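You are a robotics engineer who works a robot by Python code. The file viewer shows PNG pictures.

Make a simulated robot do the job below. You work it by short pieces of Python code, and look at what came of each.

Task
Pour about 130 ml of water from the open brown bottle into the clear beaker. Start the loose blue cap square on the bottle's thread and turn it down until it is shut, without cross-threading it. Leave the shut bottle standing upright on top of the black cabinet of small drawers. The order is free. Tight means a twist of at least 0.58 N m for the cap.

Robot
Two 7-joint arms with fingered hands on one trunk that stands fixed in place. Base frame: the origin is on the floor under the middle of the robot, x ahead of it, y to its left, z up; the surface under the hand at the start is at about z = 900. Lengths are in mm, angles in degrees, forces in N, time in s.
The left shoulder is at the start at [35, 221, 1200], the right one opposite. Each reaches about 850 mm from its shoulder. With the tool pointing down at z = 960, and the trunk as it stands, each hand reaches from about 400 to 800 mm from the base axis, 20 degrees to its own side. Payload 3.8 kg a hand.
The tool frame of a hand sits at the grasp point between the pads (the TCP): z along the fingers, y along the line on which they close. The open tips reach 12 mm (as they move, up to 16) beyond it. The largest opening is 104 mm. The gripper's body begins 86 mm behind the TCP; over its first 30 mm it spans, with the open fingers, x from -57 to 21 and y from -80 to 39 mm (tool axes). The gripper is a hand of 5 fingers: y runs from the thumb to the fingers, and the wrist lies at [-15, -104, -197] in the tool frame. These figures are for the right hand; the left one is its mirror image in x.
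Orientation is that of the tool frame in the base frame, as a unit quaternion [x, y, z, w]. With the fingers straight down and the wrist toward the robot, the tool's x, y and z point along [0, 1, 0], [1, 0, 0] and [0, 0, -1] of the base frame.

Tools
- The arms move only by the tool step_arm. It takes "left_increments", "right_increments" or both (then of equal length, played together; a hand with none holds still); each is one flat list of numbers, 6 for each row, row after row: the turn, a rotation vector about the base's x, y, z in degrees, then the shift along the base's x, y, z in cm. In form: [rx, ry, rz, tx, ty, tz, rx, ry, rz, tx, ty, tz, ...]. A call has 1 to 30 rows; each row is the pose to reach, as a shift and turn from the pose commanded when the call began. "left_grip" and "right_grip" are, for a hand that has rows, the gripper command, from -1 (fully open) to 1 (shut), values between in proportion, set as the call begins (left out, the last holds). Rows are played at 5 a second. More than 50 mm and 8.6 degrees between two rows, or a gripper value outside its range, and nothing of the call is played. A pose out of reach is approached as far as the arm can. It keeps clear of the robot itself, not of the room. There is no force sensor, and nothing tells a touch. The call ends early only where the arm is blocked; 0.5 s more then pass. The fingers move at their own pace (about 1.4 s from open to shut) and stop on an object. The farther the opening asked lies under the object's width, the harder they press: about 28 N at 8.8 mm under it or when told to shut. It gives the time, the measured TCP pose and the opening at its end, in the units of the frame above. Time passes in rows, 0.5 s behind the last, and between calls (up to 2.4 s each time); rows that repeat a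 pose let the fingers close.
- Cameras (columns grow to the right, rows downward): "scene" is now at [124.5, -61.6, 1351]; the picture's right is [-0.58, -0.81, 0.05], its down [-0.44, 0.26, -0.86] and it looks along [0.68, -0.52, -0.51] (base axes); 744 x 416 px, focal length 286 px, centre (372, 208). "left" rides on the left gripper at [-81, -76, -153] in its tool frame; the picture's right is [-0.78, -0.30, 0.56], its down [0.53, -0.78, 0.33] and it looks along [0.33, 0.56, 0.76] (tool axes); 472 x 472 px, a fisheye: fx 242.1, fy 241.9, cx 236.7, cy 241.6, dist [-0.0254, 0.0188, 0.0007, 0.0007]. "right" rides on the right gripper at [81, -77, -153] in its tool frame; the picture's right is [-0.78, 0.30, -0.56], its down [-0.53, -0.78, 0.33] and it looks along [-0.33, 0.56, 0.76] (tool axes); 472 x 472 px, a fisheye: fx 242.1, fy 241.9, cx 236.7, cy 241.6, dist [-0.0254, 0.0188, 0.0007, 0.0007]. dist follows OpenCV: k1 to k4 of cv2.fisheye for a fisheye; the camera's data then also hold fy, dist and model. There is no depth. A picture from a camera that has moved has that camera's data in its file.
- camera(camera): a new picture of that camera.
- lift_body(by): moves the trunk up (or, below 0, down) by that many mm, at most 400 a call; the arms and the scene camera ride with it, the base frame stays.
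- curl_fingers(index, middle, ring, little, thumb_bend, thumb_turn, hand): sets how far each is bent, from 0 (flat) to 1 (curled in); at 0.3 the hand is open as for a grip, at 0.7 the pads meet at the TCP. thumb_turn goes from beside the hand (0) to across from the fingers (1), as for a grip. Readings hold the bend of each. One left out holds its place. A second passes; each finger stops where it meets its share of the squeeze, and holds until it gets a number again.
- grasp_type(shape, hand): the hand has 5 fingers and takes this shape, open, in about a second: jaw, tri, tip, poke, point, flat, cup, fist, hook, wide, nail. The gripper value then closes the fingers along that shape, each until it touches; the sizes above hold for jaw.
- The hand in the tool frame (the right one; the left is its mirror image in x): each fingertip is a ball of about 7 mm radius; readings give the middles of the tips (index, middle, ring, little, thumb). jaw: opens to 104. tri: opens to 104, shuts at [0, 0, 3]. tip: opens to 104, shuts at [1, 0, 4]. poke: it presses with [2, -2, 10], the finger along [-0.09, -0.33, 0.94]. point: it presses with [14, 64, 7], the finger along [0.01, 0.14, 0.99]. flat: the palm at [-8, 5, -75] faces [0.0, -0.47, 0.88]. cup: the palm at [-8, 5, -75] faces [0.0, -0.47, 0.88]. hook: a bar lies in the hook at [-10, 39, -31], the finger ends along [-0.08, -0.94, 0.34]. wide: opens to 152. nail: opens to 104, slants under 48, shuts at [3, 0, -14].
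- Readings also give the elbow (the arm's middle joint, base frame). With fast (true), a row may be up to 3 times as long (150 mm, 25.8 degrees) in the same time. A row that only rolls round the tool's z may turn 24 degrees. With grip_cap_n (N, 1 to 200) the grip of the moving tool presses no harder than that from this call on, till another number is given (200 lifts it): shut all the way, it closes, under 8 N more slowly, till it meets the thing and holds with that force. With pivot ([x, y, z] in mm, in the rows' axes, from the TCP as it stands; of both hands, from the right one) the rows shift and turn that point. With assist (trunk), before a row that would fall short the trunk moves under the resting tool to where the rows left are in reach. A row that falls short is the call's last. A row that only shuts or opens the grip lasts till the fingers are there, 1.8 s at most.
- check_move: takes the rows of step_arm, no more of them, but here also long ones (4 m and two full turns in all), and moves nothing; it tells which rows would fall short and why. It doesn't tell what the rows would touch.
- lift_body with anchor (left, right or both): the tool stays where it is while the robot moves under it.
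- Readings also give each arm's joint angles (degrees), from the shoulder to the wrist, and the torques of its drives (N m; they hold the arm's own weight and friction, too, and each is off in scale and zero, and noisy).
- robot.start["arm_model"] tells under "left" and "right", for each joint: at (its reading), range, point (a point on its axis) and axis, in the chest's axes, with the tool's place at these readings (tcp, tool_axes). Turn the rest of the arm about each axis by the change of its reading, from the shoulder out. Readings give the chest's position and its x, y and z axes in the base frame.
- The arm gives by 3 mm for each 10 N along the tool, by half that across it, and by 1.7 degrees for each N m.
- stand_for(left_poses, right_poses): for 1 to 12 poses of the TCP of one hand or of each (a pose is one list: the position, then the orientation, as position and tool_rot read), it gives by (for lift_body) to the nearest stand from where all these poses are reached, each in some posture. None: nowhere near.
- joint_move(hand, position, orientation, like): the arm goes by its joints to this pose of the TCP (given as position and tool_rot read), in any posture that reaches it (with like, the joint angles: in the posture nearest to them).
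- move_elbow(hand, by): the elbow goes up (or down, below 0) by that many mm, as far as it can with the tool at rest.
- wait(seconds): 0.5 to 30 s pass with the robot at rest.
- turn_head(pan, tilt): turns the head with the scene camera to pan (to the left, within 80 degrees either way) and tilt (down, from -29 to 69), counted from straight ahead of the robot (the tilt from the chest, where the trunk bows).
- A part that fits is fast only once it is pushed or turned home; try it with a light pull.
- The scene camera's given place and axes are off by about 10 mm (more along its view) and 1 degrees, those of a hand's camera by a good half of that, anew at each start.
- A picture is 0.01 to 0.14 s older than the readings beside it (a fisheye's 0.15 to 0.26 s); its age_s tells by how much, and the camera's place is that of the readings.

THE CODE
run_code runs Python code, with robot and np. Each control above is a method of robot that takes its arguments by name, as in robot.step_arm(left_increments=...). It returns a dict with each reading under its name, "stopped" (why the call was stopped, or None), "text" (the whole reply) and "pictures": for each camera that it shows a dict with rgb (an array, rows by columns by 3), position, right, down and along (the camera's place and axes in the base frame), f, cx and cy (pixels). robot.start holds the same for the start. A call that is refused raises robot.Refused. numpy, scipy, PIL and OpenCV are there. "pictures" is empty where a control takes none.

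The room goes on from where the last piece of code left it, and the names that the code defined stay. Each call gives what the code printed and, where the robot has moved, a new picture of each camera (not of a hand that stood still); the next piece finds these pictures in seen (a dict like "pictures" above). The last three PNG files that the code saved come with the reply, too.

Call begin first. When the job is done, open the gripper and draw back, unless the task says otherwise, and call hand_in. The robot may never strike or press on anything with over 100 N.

Request:
begin()

```text
The code runs in /workdir/runs/start0.
time_s: 0.0
left_position: [431.2, -4.7, 1469.9]
left_tool_rot: [0.708, 0.707, -0.001, -0.001]
left_opening: 103.7
left_shape: jaw
left_bend: [0.3, 0.3, 0.3, 0.3, 0.3, 0.97]
left_fingertips: [[-5.9, 58.0, 3.5], [10.5, 58.9, 4.4], [28.1, 60.3, -0.8], [43.4, 57.1, -18.7], [0.2, -59.0, 2.3]]
left_joint angles: [143.5, 2.8, -68.7, 48.4, 84.1, -113.9, 46.5]
left_joint torques: [12.08, 2.34, 2.66, -1.51, -0.62, 0.5, 0.03]
left_elbow: [221.8, 209.5, 1425.7]
right_position: [320.6, -475.1, 1424.5]
right_tool_rot: [0.707, 0.707, 0.0, 0.0]
right_opening: 103.8
right_shape: jaw
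right_bend: [0.3, 0.3, 0.3, 0.3, 0.3, 0.97]
right_fingertips: [[5.6, 58.4, 2.5], [-11.4, 59.5, 3.9], [-28.0, 59.1, -0.7], [-42.2, 57.1, -19.4], [-0.2, -58.7, 2.2]]
right_joint angles: [26.6, 127.3, 16.6, 73.7, 125.2, -97.3, -3.2]
right_joint torques: [2.91, 10.89, 5.85, -1.46, 0.08, 0.87, 0.07]
right_elbow: [-4.5, -446.3, 1380.6]
trunk travel left (down, up): [-275.0, 181.0]
chest position: [-4.0, 1.2, 1203.5]
chest axes: [[0.9961, 0.0, -0.0879], [0.0, 1.0, 0.0001], [0.0879, -0.0001, 0.9961]]
head pan, tilt: [-35.8, 26.5]
at 0 s; pictures: scene, right, left
```

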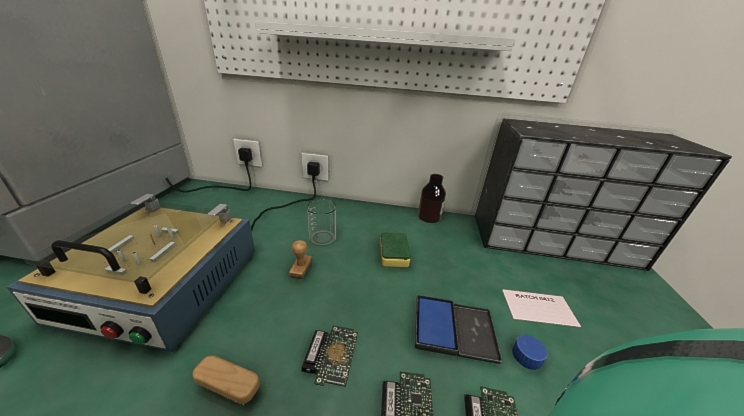

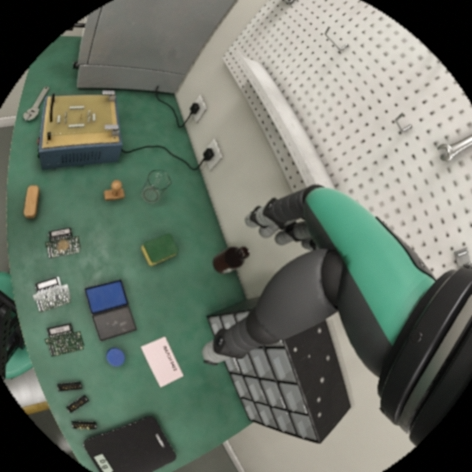

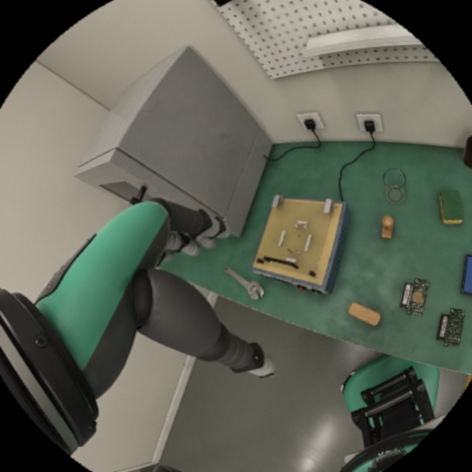

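```python
import numpy as np, cv2, json
from PIL import Image
s=robot.start
print(s.keys())
for k,v in s.items():
    if k not in('pictures','text'): print(k,v)
for k,v in s['pictures'].items():
    print(k,{a:(b if a!='rgb' else b.shape) for a,b in v.items()})
print([m for m in dir(robot) if not m.startswith('_')])
Image.fromarray(s['pictures']['scene']['rgb']).resize((1860,1040),Image.LANCZOS).save('a.png')
Image.fromarray(s['pictures']['right']['rgb']).resize((1180,1180),Image.LANCZOS).save('b.png')
```

```text
dict_keys(['stopped', 'text', 'time_s', 'left_position', 'left_tool_rot', 'left_opening', 'left_shape', 'left_bend', 'left_fingertips', 'left_joint angles', 'left_joint torques', 'left_elbow', 'right_position', 'right_tool_rot', 'right_opening', 'right_shape', 'right_bend', 'right_fingertips', 'right_joint angles', 'right_joint torques', 'right_elbow', 'trunk travel left (down, up)', 'chest position', 'chest axes', 'head pan, tilt', 'pictures', 'arm_model'])
stopped None
time_s 0.0
left_position [431.2, -4.7, 1469.9]
left_tool_rot [0.708, 0.707, -0.001, -0.001]
left_opening 103.7
left_shape jaw
left_bend [0.3, 0.3, 0.3, 0.3, 0.3, 0.97]
left_fingertips [[-5.9, 58.0, 3.5], [10.5, 58.9, 4.4], [28.1, 60.3, -0.8], [43.4, 57.1, -18.7], [0.2, -59.0, 2.3]]
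left_joint angles [143.5, 2.8, -68.7, 48.4, 84.1, -113.9, 46.5]
left_joint torques [12.08, 2.34, 2.66, -1.51, -0.62, 0.5, 0.03]
left_elbow [221.8, 209.5, 1425.7]
right_position [320.6, -475.1, 1424.5]
right_tool_rot [0.707, 0.707, 0.0, 0.0]
right_opening 103.8
right_shape jaw
right_bend [0.3, 0.3, 0.3, 0.3, 0.3, 0.97]
right_fingertips [[5.6, 58.4, 2.5], [-11.4, 59.5, 3.9], [-28.0, 59.1, -0.7], [-42.2, 57.1, -19.4], [-0.2, -58.7, 2.2]]
right_joint angles [26.6, 127.3, 16.6, 73.7, 125.2, -97.3, -3.2]
right_joint torques [2.91, 10.89, 5.85, -1.46, 0.08, 0.87, 0.07]
right_elbow [-4.5, -446.3, 1380.6]
trunk travel left (down, up) [-275.0, 181.0]
chest position [-4.0, 1.2, 1203.5]
chest axes [[0.9961, 0.0, -0.0879], [0.0, 1.0, 0.0001], [0.0879, -0.0001, 0.9961]]
head pan, tilt [-35.8, 26.5]
arm_model {'left': {'at': [143.45, 2.81, -68.67, 48.41, 84.07, -113.88, 46.51], 'range': [[-66.0, 170.0], [-23.0, 147.0], [-147.0, 147.0], [2.0, 144.0], [-164.0, 164.0], [-115.0, 115.0], [-172.0, 172.0]], 'point': [[39.8, 152.2, 0.2], [39.8, 221.2, 0.2], [91.9, 225.5, 70.5], [205.6, 208.1, 242.0], [244.6, 157.8, 330.6], [288.4, 9.9, 491.7], [325.2, 9.8, 450.8]], 'axis': [[0.0, -1.0, 0.0001], [-0.8034, 0.0001, 0.5954], [-0.5947, -0.0491, -0.8025], [0.759, -0.3633, -0.5403], [-0.1965, 0.6633, -0.7221], [-0.5389, -0.6883, -0.4856], [-0.6695, 0.0001, 0.7428]], 'slides': [False, False, False, False, False, False, False], 'tcp': [409.7, -5.2, 304.3], 'tool_axes': [[0.0, 1.0, -0.0002], [0.9962, 0.0, 0.0876], [0.0876, -0.0002, -0.9962]]}, 'right': {'at': [26.56, 127.3, 16.58, 73.74, 125.2, -97.34, -3.22], 'range': [[-66.0, 170.0], [-23.0, 147.0], [-147.0, 147.0], [2.0, 144.0], [-164.0, 164.0], [-115.0, 115.0], [-172.0, 172.0]], 'point': [[39.8, -151.9, 0.3], [39.8, -221.0, 0.3], [16.0, -290.6, 47.8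], [-17.0, -448.1, 177.3], [37.2, -478.1, 267.0], [182.1, -490.7, 436.1], [219.0, -490.7, 395.2]], 'axis': [[0.0, -1.0, 0.0001], [-0.8944, 0.0, -0.4472], [-0.271, -0.7954, 0.5421], [-0.5961, 0.5809, 0.5542], [0.6497, -0.0566, 0.7581], [-0.0418, -0.9984, -0.0387], [0.6698, 0.0007, -0.7425]], 'slides': [False, False, False, False, False, False, False], 'tcp': [303.5, -475.5, 248.8], 'tool_axes': [[0.0002, 1.0, 0.0011], [0.9961, -0.0003, 0.0881], [0.0881, 0.0011, -0.9961]]}}
scene {'position': array([ 124.5,  -61.6, 1351. ]), 'right': array([-0.5821, -0.8115,  0.0513]), 'down': array([-0.4392,  0.2608, -0.8597]), 'along': array([ 0.6843, -0.523 , -0.5082]), 'f': 286.1, 'cx': 372.0, 'cy': 208.0, 'age_s': 0.048, 'rgb': (416, 744, 3)}
right {'position': array([ 242. , -395.3, 1576.6]), 'right': array([ 0.2977, -0.7762,  0.5558]), 'down': array([-0.7763, -0.5358, -0.3324]), 'along': array([ 0.5557, -0.3324, -0.7621]), 'f': 242.1, 'cx': 236.7, 'cy': 241.6, 'fy': 241.9, 'dist': array([-0.0254,  0.0188,  0.0007,  0.0007]), 'model': 'fisheye', 'age_s': 0.213, 'rgb': (472, 472, 3)}
left {'position': array([ 354.7,  -88.4, 1622.9]), 'right': array([-0.2971, -0.7755, -0.5571]), 'down': array([-0.7772,  0.5353, -0.3306]), 'along': array([ 0.5546,  0.3348, -0.7618]), 'f': 242.1, 'cx': 236.7, 'cy': 241.6, 'fy': 241.9, 'dist': array([-0.0254,  0.0188,  0.0007,  0.0007]), 'model': 'fisheye', 'age_s': 0.229, 'rgb': (472, 472, 3)}
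['Refused', 'start']
at 0 s; pictures: a.png, b.png
```

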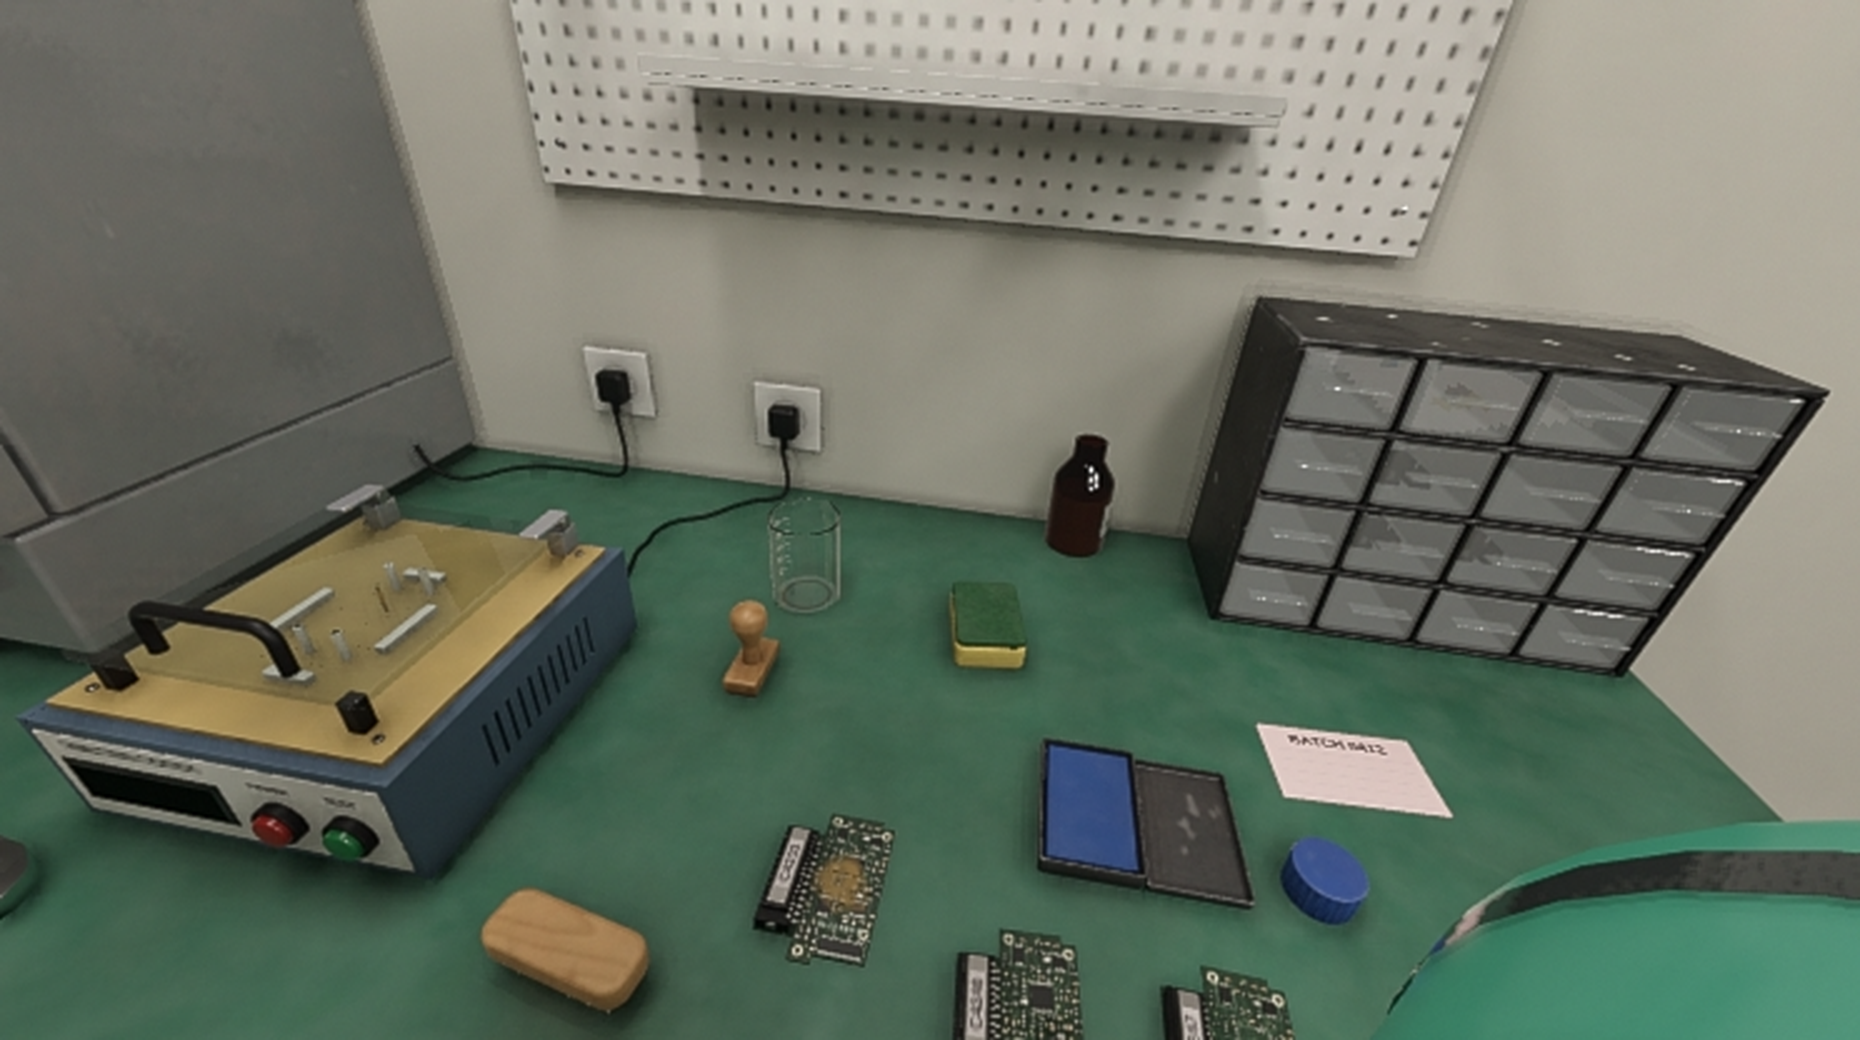

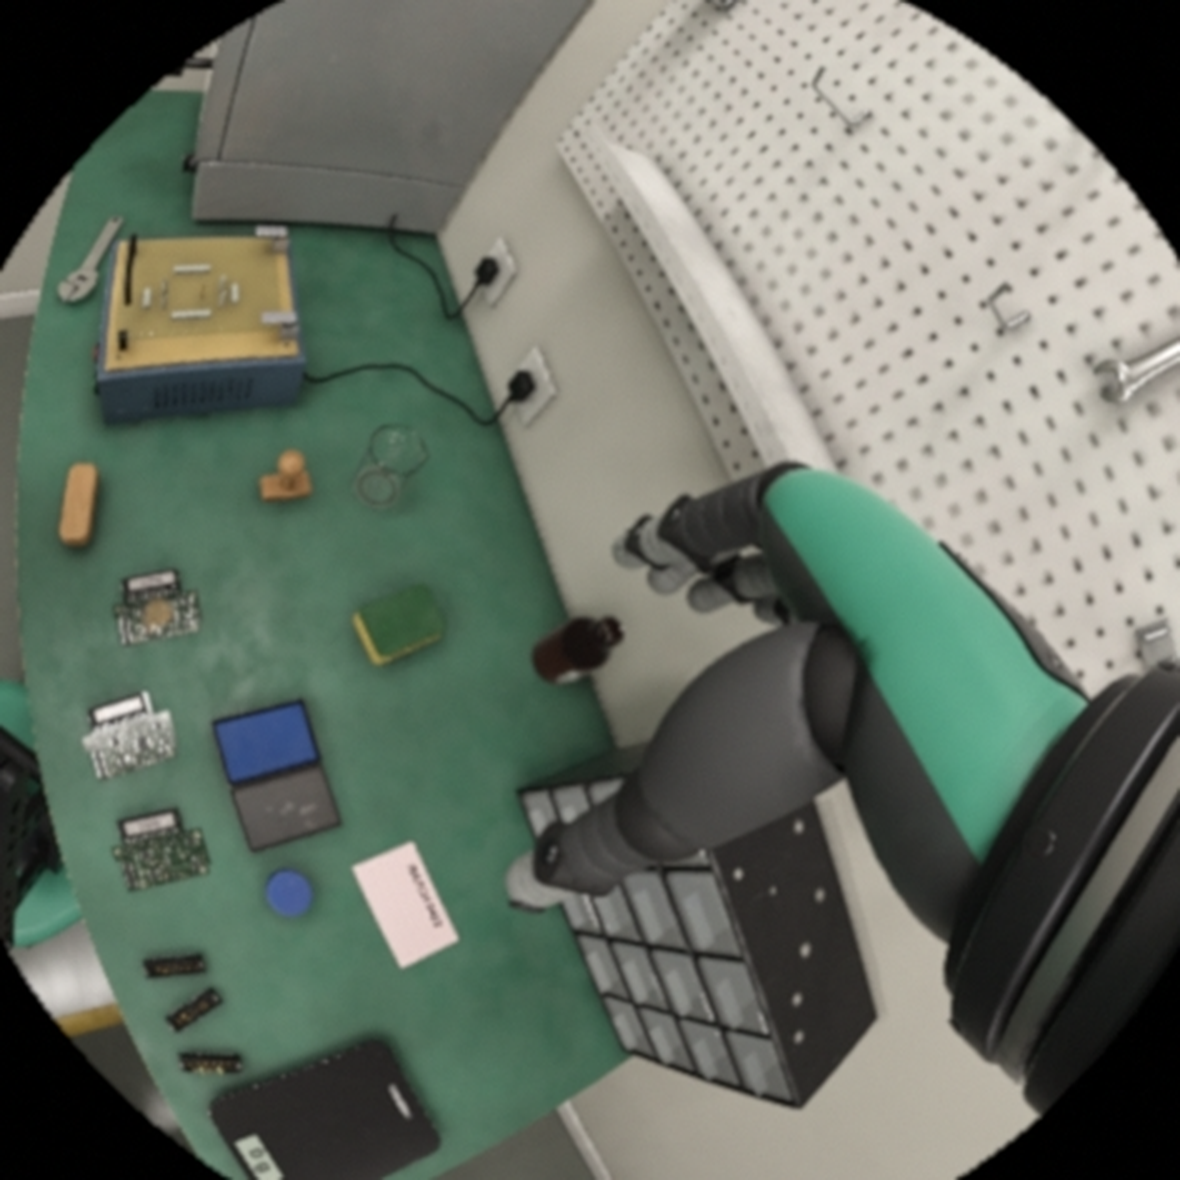

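```python
from scipy.spatial.transform import Rotation as Rot
from scipy.optimize import least_squares
np.set_printoptions(precision=1,suppress=True,linewidth=160)
def ray(p,u,v):
    if p.get('model')=='fisheye':
        x=(u-p['cx'])/p['f']; y=(v-p['cy'])/p['fy']; td=np.hypot(x,y); k=p['dist']; th=td
        for _ in range(20):
            th=td/(1+k[0]*th**2+k[1]*th**4+k[2]*th**6+k[3]*th**8)
        d=np.array([np.sin(th)*x/max(td,1e-9),np.sin(th)*y/max(td,1e-9),np.cos(th)])
    else:
        d=np.array([(u-p['cx'])/p['f'],(v-p['cy'])/p['f'],1.])
    w=d[0]*p['right']+d[1]*p['down']+d[2]*p['along']
    return np.array(p['position'],float),w/np.linalg.norm(w)
def proj(p,X):
    X=np.atleast_2d(np.array(X,float))-p['position']
    x=X@p['right'];y=X@p['down'];z=X@p['along']
    if p.get('model')=='fisheye':
        r=np.hypot(x,y); th=np.arctan2(r,z);k=p['dist']
        td=th*(1+k[0]*th**2+k[1]*th**4+k[2]*th**6+k[3]*th**8)
        o=np.stack([p['cx']+p['f']*td*x/np.maximum(r,1e-9),p['cy']+p['fy']*td*y/np.maximum(r,1e-9)],1)
    else: o=np.stack([p['cx']+p['f']*x/z,p['cy']+p['f']*y/z],1)
    return o if len(o)>1 else o[0]
def onz(p,u,v,z=900):
    o,d=ray(p,u,v); return o+d*(z-o[2])/d[2]
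def tri(*obs):
    A=np.zeros((3,3));b=np.zeros(3);rs=[ray(*o) for o in obs]
    for o,d in rs:
        M=np.eye(3)-np.outer(d,d);A+=M;b+=M@o
    X=np.linalg.solve(A,b)
    return X,np.array([np.linalg.norm(np.cross(X-o,d)) for o,d in rs])
S0=s['pictures']['scene'];R0=s['pictures']['right'];L0=s['pictures']['left']
def t2(name,a,b):
    print(name,*tri((S0,a[0]/2.5,a[1]/2.5),(R0,b[0]/2.5,b[1]/2.5)),onz(S0,a[0]/2.5,a[1]/2.5),onz(R0,b[0]/2.5,b[1]/2.5))
t2('cap top',(1328,869),(289,893))
t2('bottle top',(1092,440),(615,630))
t2('bottle base',(1074,537),(553,660))
t2('beaker base',(806,595),(378,485))
t2('beaker top',(805,516),(398,450))
t2('cab FL bottom',(1212,617),(519,790))
t2('cab FR bottom',(1622,678),(630,1055))
t2('cab FR top',(1828,392),(800,1107))
t2('cab BR top',(1683,337),(877,1017))
t2('card',(1257,724),(412,843))
t2('card',(1451,816),(403,967))
t2('wall corner',(476,444),(438,235))
t2('stamp',(748,617),(291,463))
t2('shelf L',(640,60),(607,140))
for n,a in dict(wall=(1188,540),wall2=(850,495),sponge=(990,665),fix=(432,880),fix2=(636,628)).items(): print(n,onz(S0,a[0]/2.5,a[1]/2.5))
```

```text
cap top [ 200.6 -486.5  899.1] [2.8 2.8] [ 197.8 -486.6  900. ] [ 203.4 -485.6  900. ]
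bottle top [ 637.4 -684.3 1012.4] [3.3 3.3] [ 802.1 -890.5  900. ] [ 720.3 -740.6  900. ]
bottle base [ 627.8 -673.5  884.6] [2. 2.] [ 608.9 -653.5  900. ] [ 621.1 -666.6  900. ]
beaker base [ 713.8 -341.7  870.4] [3.3 3.3] [ 673.5 -325.2  900. ] [ 697.2 -342.   900. ]
beaker top [ 704.9 -342.1  975.1] [1.3 1.3] [ 818.6 -398.4  900. ] [ 764.1 -334.6  900. ]
cab FL bottom [ 442.  -702.6  870.5] [3.4 3.4] [ 419.3 -664.   900. ] [ 436.7 -688.7  900. ]
cab FR bottom [  140.6 -1024.3   852.7] [2.6 2.6] [ 141.3 -931.3  900. ] [ 144.8 -984.2  900. ]
cab FR top [  144.2 -1000.6  1179.3] [0.8 0.8] [  174.4 -2532.5   900. ] [   76.7 -1425.3   900. ]
cab BR top [  260.7 -1124.9  1178.3] [0.9 0.9] [  478.5 -2842.    900. ] [  275.2 -1633.7   900. ]
card [ 318.8 -598.   872.6] [2.5 2.5] [ 305.5 -568.   900. ] [ 318.  -589.3  900. ]
card [ 172.6 -645.9  870.1] [2.5 2.5] [ 167.3 -610.6  900. ] [ 177.9 -634.7  900. ]
wall corner [1289.9  -99.3  875.1] [0. 0.] [1228.8  -97.3  900. ] [1252.6 -109.9  900. ]
stamp [ 622.3 -241.4  941.9] [1.7 1.7] [ 671.  -260.4  900. ] [ 649.2 -229.9  900. ]
shelf L [ 927.8 -306.4 1363.2] [4.8 4.8] [-22571.6   6763.7    900. ] [2376.9 -127.3  900. ]
wall [ 530.1 -771.3  900. ]
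wall2 [ 837.3 -473.   900. ]
sponge [ 487.9 -419.5  900. ]
fix [525.6  18.4 900. ]
fix2 [ 711.1 -164.3  900. ]
at 0 s; pictures: none, as the robot has not moved
```

```python
AM=s['arm_model']
def fk_chest(h,q):
    m=AM[h];R=np.eye(3);t=np.zeros(3);pts=[]
    for i in range(7):
        p=np.array(m['point'][i]);a=np.array(m['axis'][i]);a=a/np.linalg.norm(a)
        pts.append(R@p+t)
        Ri=Rot.from_rotvec(a*np.radians(q[i]-m['at'][i])).as_matrix()
        t=R@(p-Ri@p)+t;R=R@Ri
    T=Rot.from_matrix(np.array(m['tool_axes']).T).as_matrix()
    return R@np.array(m['tcp'])+t,R@T,np.array(pts)
ST=dict(s)
def upd(r):
    for k,v in r.items():
        if k not in('pictures','text'): ST[k]=v
    return r
def chest(): return np.array(ST['chest position']),np.array(ST['chest axes']).T
def fk(h,q,ch=None):
    c,C=ch or chest();p,R,pts=fk_chest(h,q)
    return C@p+c,C@R,pts@C.T+c
for h in('left','right'):
    p,R,pts=fk(h,ST[h+'_joint angles']);print(p,ST[h+'_position']);print(pts)
def pic(cam):
    r=robot.camera(camera=cam);upd(r);return r['pictures'][cam]
def save(p,name,box=None,sc=2.5,pts=None,gain=1):
    im=p['rgb'] if isinstance(p,dict) else p
    if gain!=1: im=(255*(im/255.)**(1/gain)).astype(np.uint8)
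    x0,y0,x1,y1=[int(v) for v in box] if box is not None else (0,0,im.shape[1],im.shape[0])
    I=Image.fromarray(im).crop((x0,y0,x1,y1)).resize((int((x1-x0)*sc),int((y1-y0)*sc)),Image.BICUBIC)
    a=np.array(I)
    if pts is not None:
        for u,v in np.atleast_2d(pts):
            cv2.circle(a,(int(round((u-x0+.5)*sc-.5)),int(round((v-y0+.5)*sc-.5))),1,(255,0,0),-1)
    if name: Image.fromarray(a).save(name)
    return a
H=[]
for pan,tilt,n in[(-70,30,'a.png'),(0,40,'b.png'),(-38,15,'c.png')]:
    r=upd(robot.turn_head(pan=pan,tilt=tilt));p=pic('scene');H.append(p);save(p,n,sc=2);print(r['text'][:100],p['position'])
```

```text
[ 430.6   -4.  1470.8] [431.2, -4.7, 1469.9]
[[  35.7  153.4 1200.2]
 [  35.7  222.4 1200.2]
 [  93.7  226.7 1265.7]
 [ 221.9  209.2 1426.7]
 [ 268.5  158.9 1511.5]
 [ 326.2   10.9 1668.1]
 [ 359.3   10.9 1624.1]]
[ 320.1 -474.4 1425.1] [320.6, -475.1, 1424.5]
[[  35.7 -150.7 1200.3]
 [  35.7 -219.8 1200.3]
 [  16.1 -289.4 1249.7]
 [  -5.5 -446.9 1381.5]
 [  56.3 -477.  1466.2]
 [ 215.2 -489.7 1622.1]
 [ 248.5 -489.7 1578.2]]
time_s: 1.4
left_position: [431.1, -4.8, 1469.9]
left_tool_rot: [0.708, 0.707, -0.001, -0.001]
left_ [  74.2  -97.4 1349.1]
time_s: 3.2
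left_position: [431.1, -4.8, 1469.9]
left_tool_rot: [0.708, 0.707, -0.001, -0.001]
left_ [ 133.5   -0.1 1326.2]
time_s: 4.7
left_position: [431.1, -4.8, 1469.9]
left_tool_rot: [0.708, 0.707, -0.001, -0.001]
left_ [ 126.1  -66.6 1372.5]
at 5 s; pictures: scene, a.png, b.png, c.png
```

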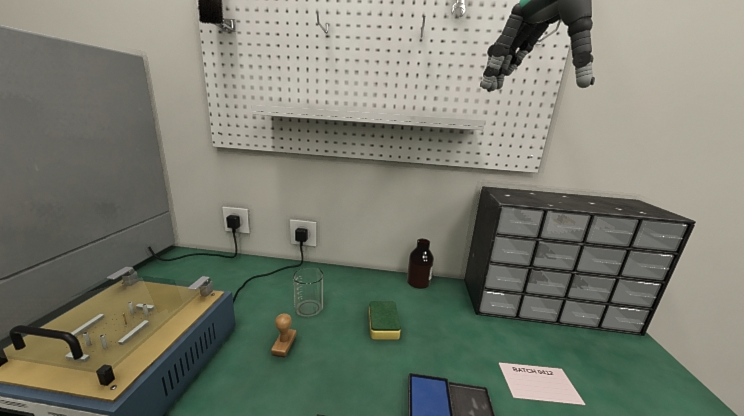

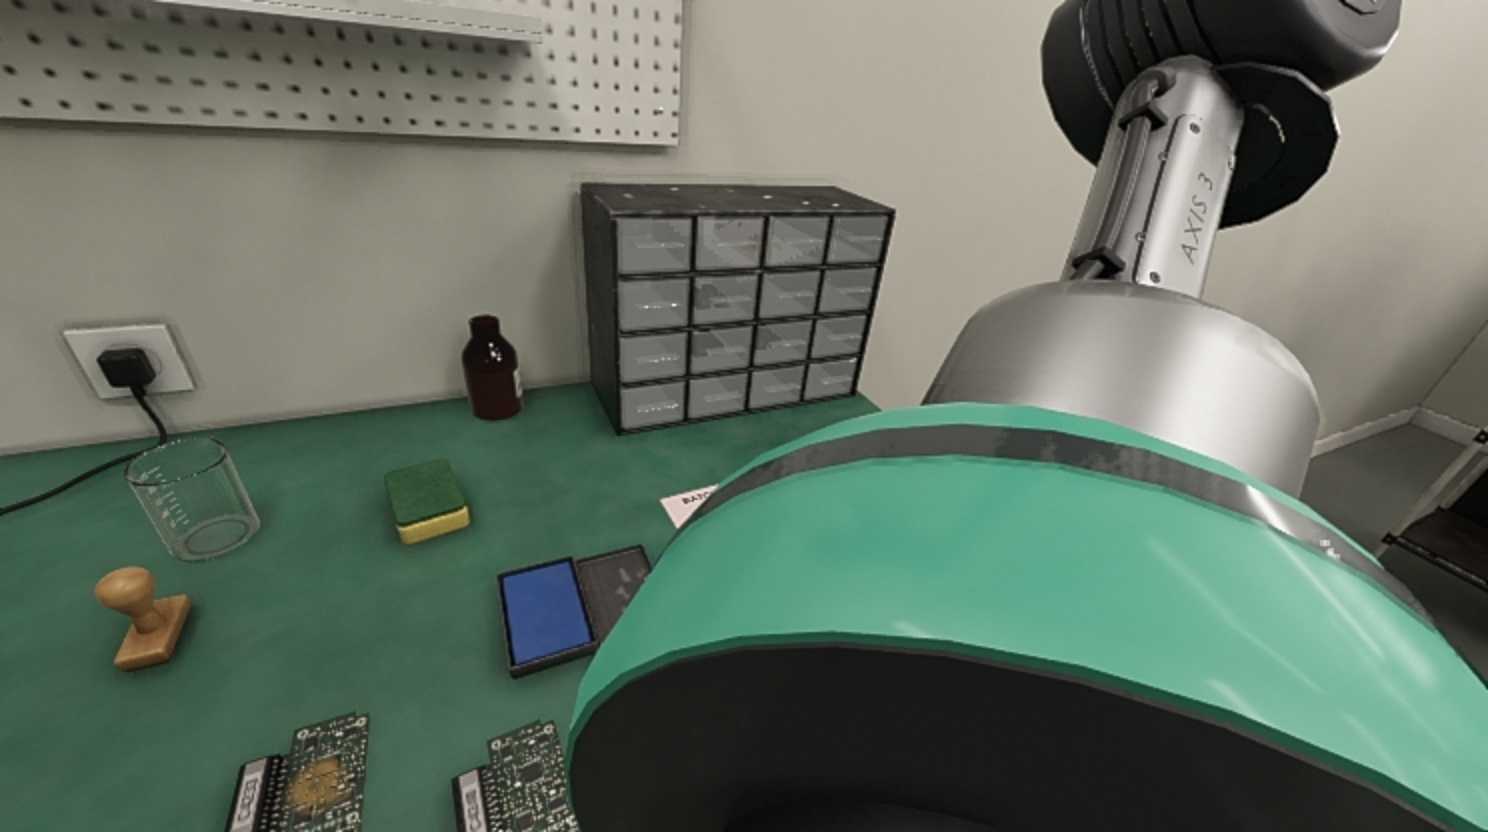

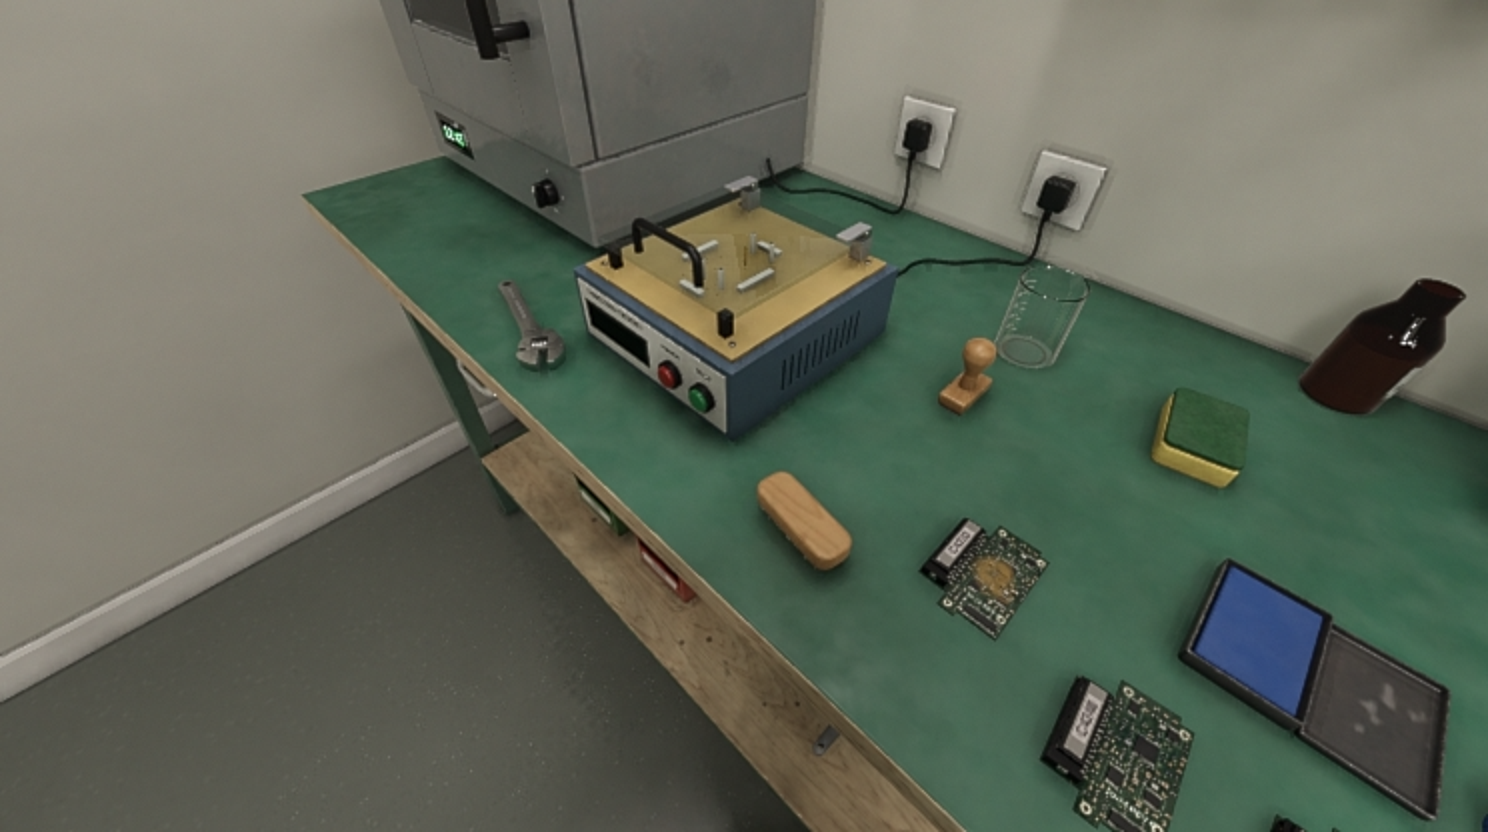

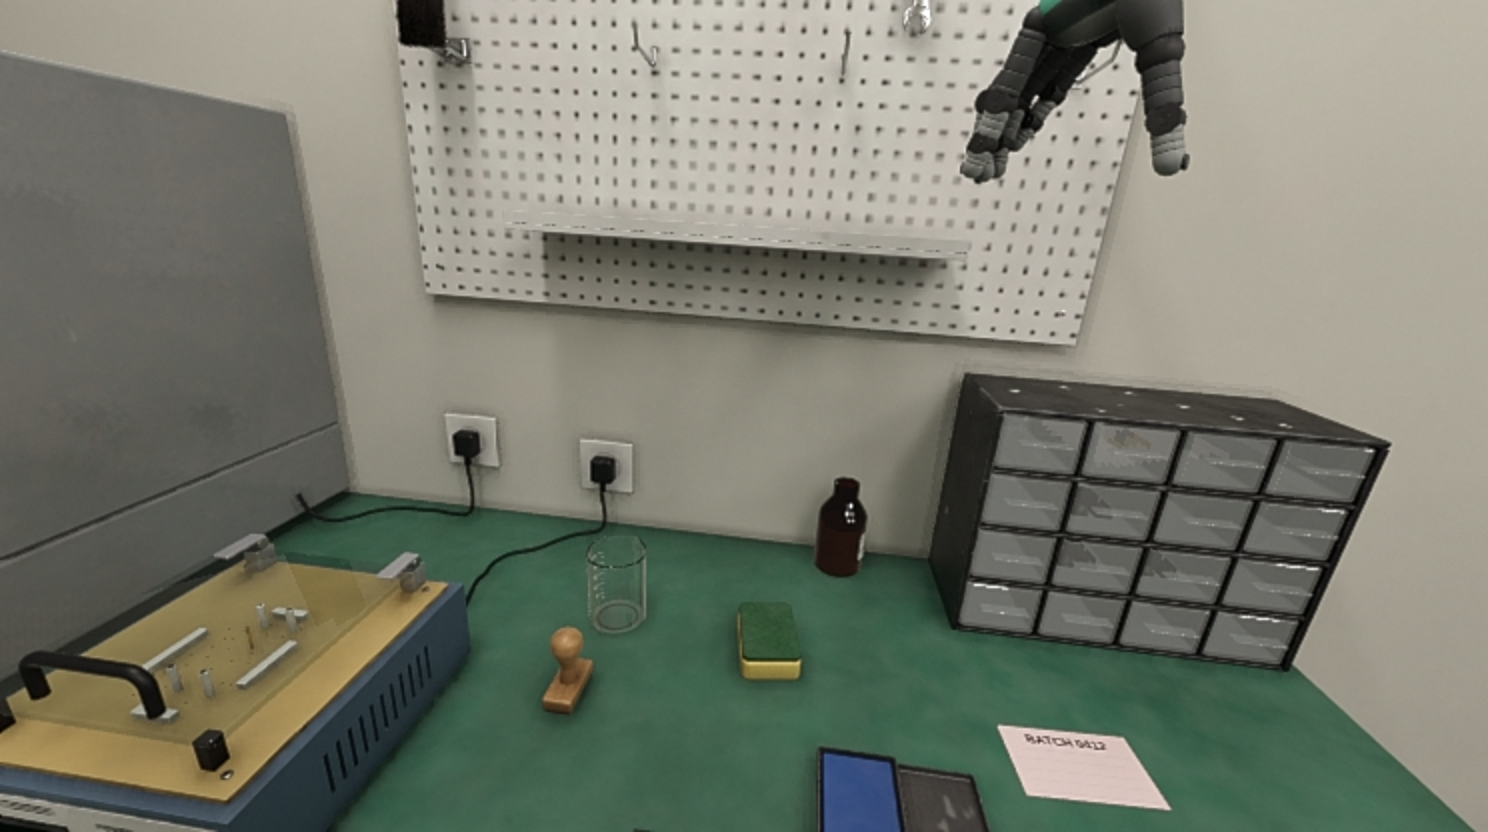

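```python
def Rz(a): return Rot.from_euler('z',a,degrees=True).as_matrix()
def Rv(ax,a):
    ax=np.array(ax,float);return Rot.from_rotvec(ax/np.linalg.norm(ax)*np.radians(a)).as_matrix()
def side(h,az,tilt=0):
    z=np.array([np.cos(np.radians(tilt)),0,-np.sin(np.radians(tilt))])
    y=np.array([0,-1.,0]) if h=='right' else np.array([0,1.,0])
    return Rz(az)@np.column_stack([np.cross(y,z),y,z])
def down(az): return Rz(az)@np.array([[0,1,0],[1,0,0],[0,0,-1.]]).T
def quat(R): return Rot.from_matrix(R).as_quat().tolist()
def meas(h): return np.array(ST[h+'_position'],float),Rot.from_quat(ST[h+'_tool_rot']).as_matrix()
CMD={h:meas(h) for h in('left','right')}
def pose(p,R): return list(map(float,p))+quat(R)
B0=np.array([632,-678,942.])
for az in(-15,-30,-45):
  for t in (0,15):
    r=robot.stand_for(right_poses=[pose(B0+[10,-10,0],side('right',az,t))]);print(az,t,r['text'])
```

```text
-15 0 by: -200.0
-15 15 by: -200.0
-30 0 by: -200.0
-30 15 by: -200.0
-45 0 by: -200.0
-45 15 by: -200.0
at 5 s; pictures: scene
```

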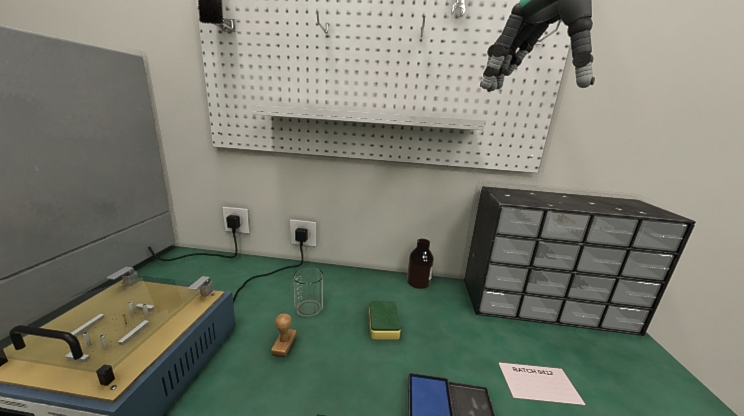

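```python
for uv in[(303,194),(960,830),(600,490)]:
    X=onz(H[1],uv[0]/2,uv[1]/2,872);print(X,(X[0]-X[1])/2**.5,(X[0]+X[1])/2**.5)
def show(hs=('left','right')):
    for h in hs:
        p,R=meas(h);e=Rot.from_matrix(R@CMD[h][1].T).as_rotvec()*57.3
        print(h,p,'dp',p-CMD[h][0],'dr',e,'open',ST[h+'_opening'],'q',ST[h+'_joint angles'],'elb',ST[h+'_elbow'])
    print('t',ST['time_s'],'chest',ST['chest position'],np.degrees(np.arcsin(-ST['chest axes'][0][2])).round(1),ST['stopped'])
r=upd(robot.lift_body(by=-100));print(r['text']);show()
```

```text
[1159.5  807.1  872. ] 249.1625844180473 1390.6225683468658
[ 205.8 -140.6  872. ] 244.95763536731468 46.06078938041439
[482.6 143.2 872. ] 240.01447921994836 442.4668276797447
time_s: 6.4
left_position: [429.9, -5.1, 1371.4]
left_tool_rot: [0.706, 0.708, 0.002, 0.001]
left_opening: 103.7
left_shape: jaw
left_bend: [0.3, 0.3, 0.3, 0.3, 0.3, 0.97]
left_fingertips: [[-5.9, 58.0, 3.5], [10.5, 58.9, 4.4], [28.1, 60.3, -0.8], [43.4, 57.1, -18.7], [0.2, -59.0, 2.3]]
left_joint angles: [154.2, 5.1, -70.9, 53.0, 90.2, -115.3, 50.5]
left_joint torques: [10.82, 2.0, 2.22, -2.8, -0.72, 0.51, -0.01]
left_elbow: [242.0, 218.8, 1327.6]
right_position: [318.4, -476.7, 1326.1]
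right_tool_rot: [0.707, 0.707, 0.002, 0.002]
right_opening: 103.8
right_shape: jaw
right_bend: [0.3, 0.3, 0.3, 0.3, 0.3, 0.97]
right_fingertips: [[5.6, 58.4, 2.5], [-11.4, 59.5, 3.9], [-28.0, 59.1, -0.7], [-42.2, 57.1, -19.4], [-0.2, -58.7, 2.2]]
right_joint angles: [33.0, 119.3, 30.9, 74.9, 115.1, -107.9, 1.0]
right_joint torques: [2.64, 11.04, 5.01, -0.09, -0.08, 0.98, 0.1]
right_elbow: [39.4, -468.2, 1246.2]
trunk travel left (down, up): [-175.0, 281.0]
chest position: [28.2, 0.8, 1099.3]
chest axes: [[0.9787, 0.0, -0.2054], [0.0, 1.0, 0.0001], [0.2054, -0.0001, 0.9787]]
head pan, tilt: [-38.0, 14.9]
left [ 429.9   -5.1 1371.4] dp [ -1.2  -0.3 -98.5] dr [ 0.1 -0.4  0.2] open 103.7 q [154.2, 5.1, -70.9, 53.0, 90.2, -115.3, 50.5] elb [242.0, 218.8, 1327.6]
right [ 318.4 -476.7 1326.1] dp [ -2.1  -1.5 -98.4] dr [ 0.  -0.3  0. ] open 103.8 q [33.0, 119.3, 30.9, 74.9, 115.1, -107.9, 1.0] elb [39.4, -468.2, 1246.2]
t 6.4 chest [28.2, 0.8, 1099.3] 11.9 None
at 6 s; pictures: scene, right, left
```

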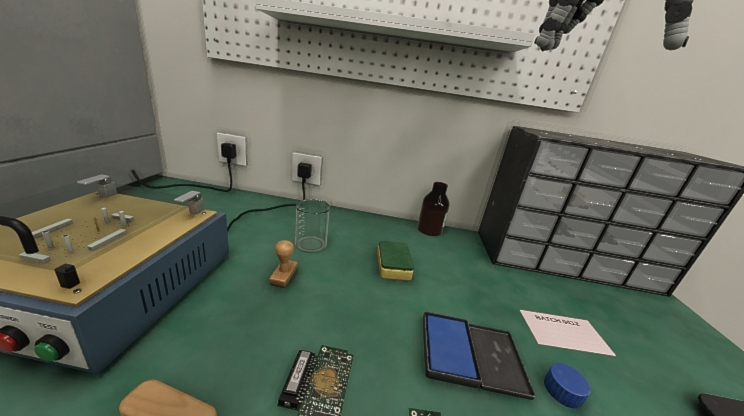

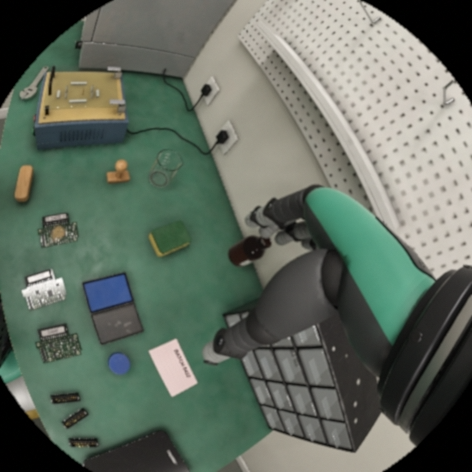

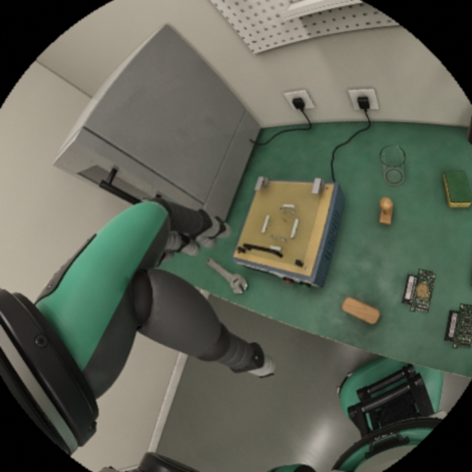

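```python
CMD={h:meas(h) for h in('left','right')}
def ik(h,p,R,q0,ch=None,elb=None,w=0.02):
    rg=np.array(AM[h]['range']);q0=np.clip(np.array(q0,float),rg[:,0]+.5,rg[:,1]-.5)
    def f(q):
        pp,RR,pts=fk(h,q,ch)
        e=[pp-p,Rot.from_matrix(RR@R.T).as_rotvec()*200,w*(q-q0)]
        if elb is not None: e.append([0.1*(pts[3][2]-elb)])
        return np.concatenate(e)
    r=least_squares(f,q0,bounds=(rg[:,0],rg[:,1]),max_nfev=60)
    pp,RR,pts=fk(h,r.x,ch)
    return r.x,np.linalg.norm(r.fun[:6]),pts
def AB(a,b,z): return np.array([(a+b)/2**.5,(b-a)/2**.5,z])
def ab(p): p=np.array(p,float);return np.stack([(p[...,0]-p[...,1])/2**.5,(p[...,0]+p[...,1])/2**.5,p[...,2]],-1)
qn=[40,30,0,60,0,0,0]
for az in(-15,-30,-45):
  for t in (0,15):
    q,e,pts=ik('right',B0+15*side('right',az,t)[:,2],side('right',az,t),qn,elb=1020);print(az,t,q,round(e,1),'elb',pts[3],'wr',pts[5],np.linalg.norm(pts[5]-pts[1]).round())
print(fk('right',[0,0,0,2,0,0,0]))
```

```text
-15 0 [ 88.4  -1.4 101.1  69.4  47.  -23.8 -40.5] 0.1 elb [ 350.4 -242.4 1017.6] wr [ 482.9 -530.   927. ] 544.0
-15 15 [ 87.7  -3.3  91.9  73.2  -5.4 -18.4   6.1] 0.0 elb [ 351.3 -233.  1018.7] wr [ 485.2 -530.6  974.7] 534.0
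-30 0 [ 87.6  -3.4  98.7  62.7 -60.9  15.7  70.2] 0.1 elb [ 350.3 -232.4 1015. ] wr [ 526.5 -496.4  927. ] 561.0
-30 15 [ 88.6  -5.2  91.4  66.7  50.1   7.  -47.1] 0.2 elb [ 352.7 -223.4 1023.3] wr [ 528.5 -497.5  974.5] 551.0
-45 0 [ 87.7   1.1  98.1  46.5 -17.3  35.7  26.9] 0.0 elb [ 348.7 -255.2 1016.2] wr [ 577.  -475.3  927. ] 593.0
-45 15 [ 87.2  -1.3  86.4  51.7  25.5  32.2 -15.8] 0.0 elb [ 350.7 -243.4 1019. ] wr [ 578.6 -476.9  974.7] 584.0
(array([-121.5, -205.2,  270.3]), array([[ 0. ,  0.7, -0.7],
       [ 1. , -0. ,  0. ],
       [-0. , -0.7, -0.7]]), array([[  67.2, -151.1, 1091.4],
       [  67.2, -220.2, 1091.4],
       [  49.2, -220.3, 1005.7],
       [  36.2, -220.2,  799.6],
       [ -10.9, -220.2,  701.2],
       [ -49. , -220.2,  481.5],
       [ -58.4, -220.3,  427.2]]))
at 6 s; pictures: none, as the robot has not moved
```

```python
def interp(p0,R0,p1,R1,ds=30,da=6,ease=True,nmin=1):
    p1=np.array(p1,float);rv=Rot.from_matrix(R1@R0.T).as_rotvec()
    n=max(np.linalg.norm(p1-p0)/ds,np.degrees(np.linalg.norm(rv))/da,nmin)
    if ease and n>2:
        n=int(np.ceil(n*1.25));t=np.arange(1,n+1)/n
        g=np.linspace(0,1,401);v=np.minimum(1,np.minimum(g,1-g)/0.2);c=np.cumsum(v);c/=c[-1];t=np.interp(t,g,c)
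    else:
        n=int(np.ceil(n));t=np.arange(1,n+1)/n
    return [(p0+(p1-p0)*k,Rot.from_rotvec(rv*k).as_matrix()@R0) for k in t]
def rows(h,ps):
    p0,R0=CMD[h];o=[]
    for p,R in ps: o+=list(np.degrees(Rot.from_matrix(R@R0.T).as_rotvec()))+list((p-p0)/10)
    return [float(x) for x in o]
PICS={}
def play(h,ps,grip=None,quiet=False,**kw):
    for i in range(0,len(ps),30):
        c=ps[i:i+30];a={h+'_increments':rows(h,c)};a.update(kw)
        if grip is not None: a[h+'_grip']=grip
        r=upd(robot.step_arm(**a));PICS.update(r['pictures'])
        CMD[h]=(np.array(c[-1][0]),c[-1][1])
        p,R=meas(h)
        if r['stopped'] or np.linalg.norm(p-CMD[h][0])>12:
            print('!!STOP',r['stopped'],r['text'][:400]);show((h,));CMD[h]=meas(h);raise RuntimeError('stopped')
    if not quiet: show((h,))
    return r
def go(h,p=None,R=None,ds=30,da=6,ease=True,nmin=1,**kw):
    p0,R0=CMD[h]
    return play(h,interp(p0,R0,p0 if p is None else p,R0 if R is None else R,ds,da,ease,nmin),**kw)
def chk(h,wps):
    r=robot.check_move(**{h+'_increments':rows(h,[(np.array(p,float),R) for p,R in wps])});print(r['text']);return r
r=chk('right',[([400,-470,1200],side('right',-25,55)),([470,-520,1080],side('right',-25,15))])
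print(r.keys())
```

```text
every row is in reach
right fingertips at the last pose, as now bent (base frame): [[451.0, -574.0, 1083.0], [448.0, -573.0, 1067.0], [440.0, -570.0, 1051.0], [421.0, -558.0, 1042.0], [498.0, -466.0, 1078.0]]
dict_keys(['stopped', 'text', 'every row is in reach', 'right fingertips at the last pose, as now bent (base frame)', 'pictures'])
at 6 s; pictures: scene
```

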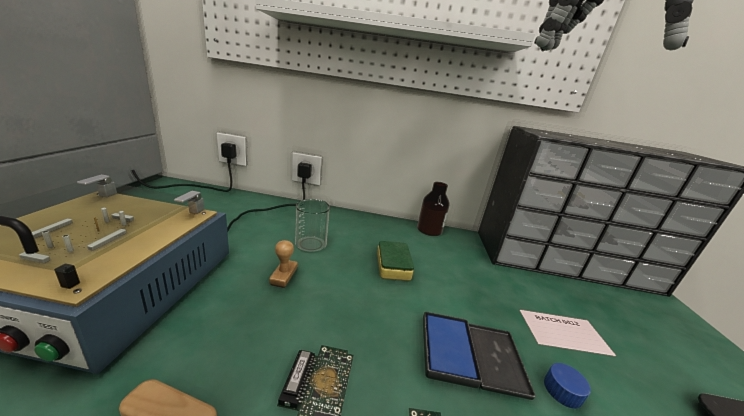

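```python
r=go('right',[450,-520,1200],side('right',-45,65),ds=35,da=7)
```

```text
right [ 451.4 -518.1 1198.9] dp [ 1.4  1.9 -1.1] dr [ 0.2 -0.3  0.1] open 103.8 q [2.5, 138.6, 17.6, 83.8, 95.1, -111.6, 141.4] elb [132.3, -407.3, 1311.1]
t 11.9 chest [28.6, 0.9, 1099.8] 11.8 None
at 12 s; pictures: scene, right
```

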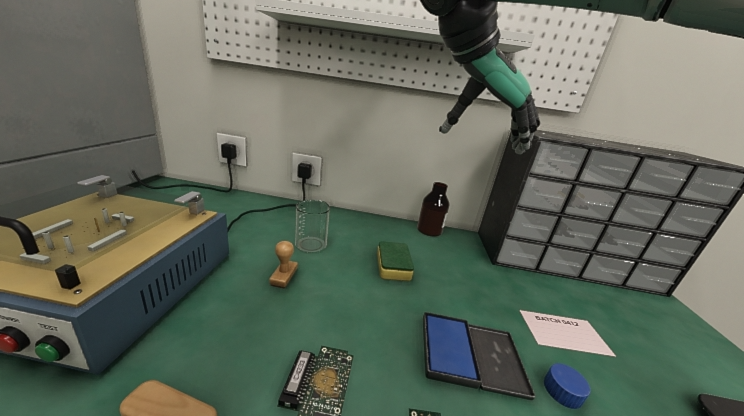

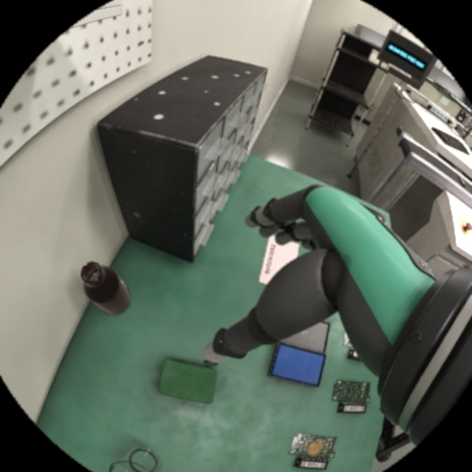

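```python
R1=seen['right']
r=chk('right',[([540,-560,1090],side('right',-20,20))])
r=go('right',[540,-560,1090],side('right',-20,20),ds=35,da=7)
```

```text
every row is in reach
right fingertips at the last pose, as now bent (base frame): [[526.0, -615.0, 1093.0], [522.0, -614.0, 1077.0], [513.0, -611.0, 1062.0], [492.0, -602.0, 1054.0], [563.0, -504.0, 1088.0]]
right [ 542.  -559.3 1086.7] dp [ 2.   0.7 -3.3] dr [ 0.2 -0.1  0.2] open 103.8 q [19.5, 106.3, -7.5, 116.9, 29.9, -80.7, 172.4] elb [85.9, -504.1, 1172.9]
t 14.5 chest [30.2, 0.7, 1099.6] 11.9 None
at 15 s; pictures: scene, right
```

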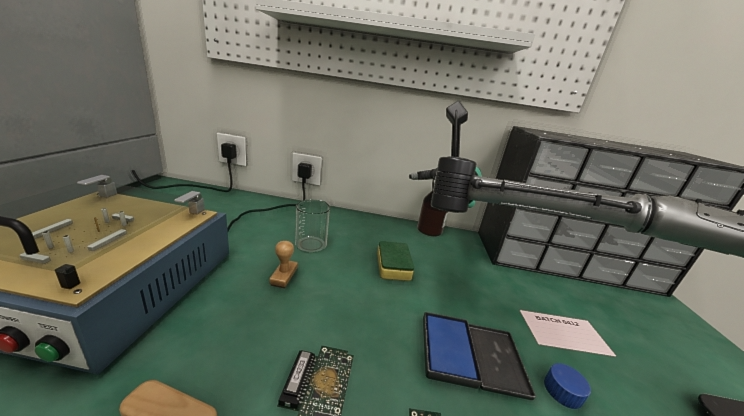

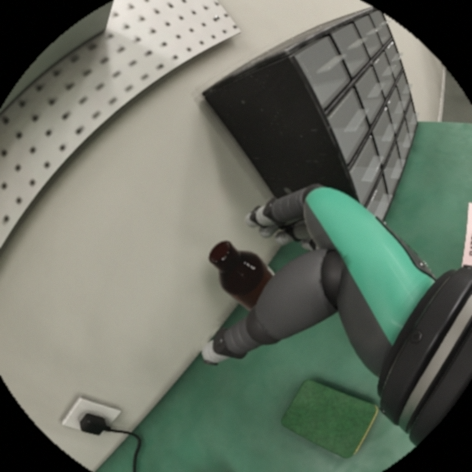

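```python
R2=seen['right']
def swivel_sols(h,p,R,ch=None,angs=range(-180,180,20),seeds=None):
    c,C=ch or chest();rg=np.array(AM[h]['range'])
    _,Rm,pts=fk(h,AM[h]['at'],ch);pm=_
    wl=Rm.T@(pts[5]-pm);W=p+R@wl;Sh=pts[1];u=(W-Sh)/np.linalg.norm(W-Sh)
    e1=np.array([0,0,-1.]);e1-=u*(e1@u);e1/=np.linalg.norm(e1);e2=np.cross(u,e1)*(1 if h=='right' else -1)
    out=[]
    for a in angs:
        d=np.cos(np.radians(a))*e1+np.sin(np.radians(a))*e2;n=np.cross(u,d)
        def f(q):
            pp,RR,pt=fk(h,q,ch);v=pt[3]-Sh;v=v-u*(v@u)
            return np.concatenate([pp-p,Rot.from_matrix(RR@R.T).as_rotvec()*200,50*(v/np.linalg.norm(v)-d)])
        got=[]
        for q0 in seeds or ([40,60,-10,70,0,-40,90],[40,60,-10,70,0,40,0],[60,20,30,70,100,-40,-90],[60,20,30,70,-100,40,90],[60,20,30,70,-100,-40,90]):
            r=least_squares(f,np.array(q0,float),bounds=(rg[:,0],rg[:,1]),max_nfev=30)
            if np.linalg.norm(r.fun)<1 and not any(np.abs(r.x-g).max()<3 for g in got): got.append(r.x);out.append((a,r.x,fk(h,r.x,ch)[2][3]))
    return out
import time
t0=time.time()
Rg=side('right',-25,10)
for a,q,e in swivel_sols('right',B0+15*Rg[:,2],Rg,angs=[-120,-90,-60,-30,0,30,60,90]): print(a,q,e)
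print(time.time()-t0)
```

```text
-60 [ 43.9  54.9 -21.4  69.7 -21.4 -58.4 165.2] [ 186.1 -453.1  956.5]
-60 [ 43.9  54.9 -21.4  69.7 158.6  58.4 -14.8] [ 186.1 -453.1  956.5]
-30 [ 40.3  37.2   5.4  69.7 -36.6 -50.5 147.9] [ 205.  -398.9  902.4]
-30 [ 40.3  37.2   5.4  69.7 143.4  50.5 -32.1] [ 205.  -398.9  902.4]
0 [ 45.9  19.9  26.8  69.7 -50.3 -39.4 131.3] [ 242.2 -332.3  882.7]
0 [ 45.9  19.9  26.8  69.7 129.7  39.4 -48.7] [ 242.2 -332.3  882.7]
30 [ 57.1   5.6  48.4  69.7 -61.5 -25.9 114.6] [ 287.7 -271.1  902.4]
30 [ 57.1   5.6  48.4  69.7 118.5  25.9 -65.4] [ 287.7 -271.1  902.4]
60 [ 72.7  -3.3  72.2  69.7 -65.2 -11.3  91.9] [ 329.5 -231.7  956.5]
60 [ 72.7  -3.3  72.2  69.7 114.9  11.3 -88.1] [ 329.5 -231.7  956.5]
90 [  90.6   -4.9   97.7   69.7 -127.8    5.6  128.8] [ 356.2 -224.7 1030.3]
90 [ 90.6  -4.9  97.7  69.7  52.1  -5.6 -51.1] [ 356.2 -224.7 1030.3]
2.402832269668579
at 15 s; pictures: none, as the robot has not moved
```

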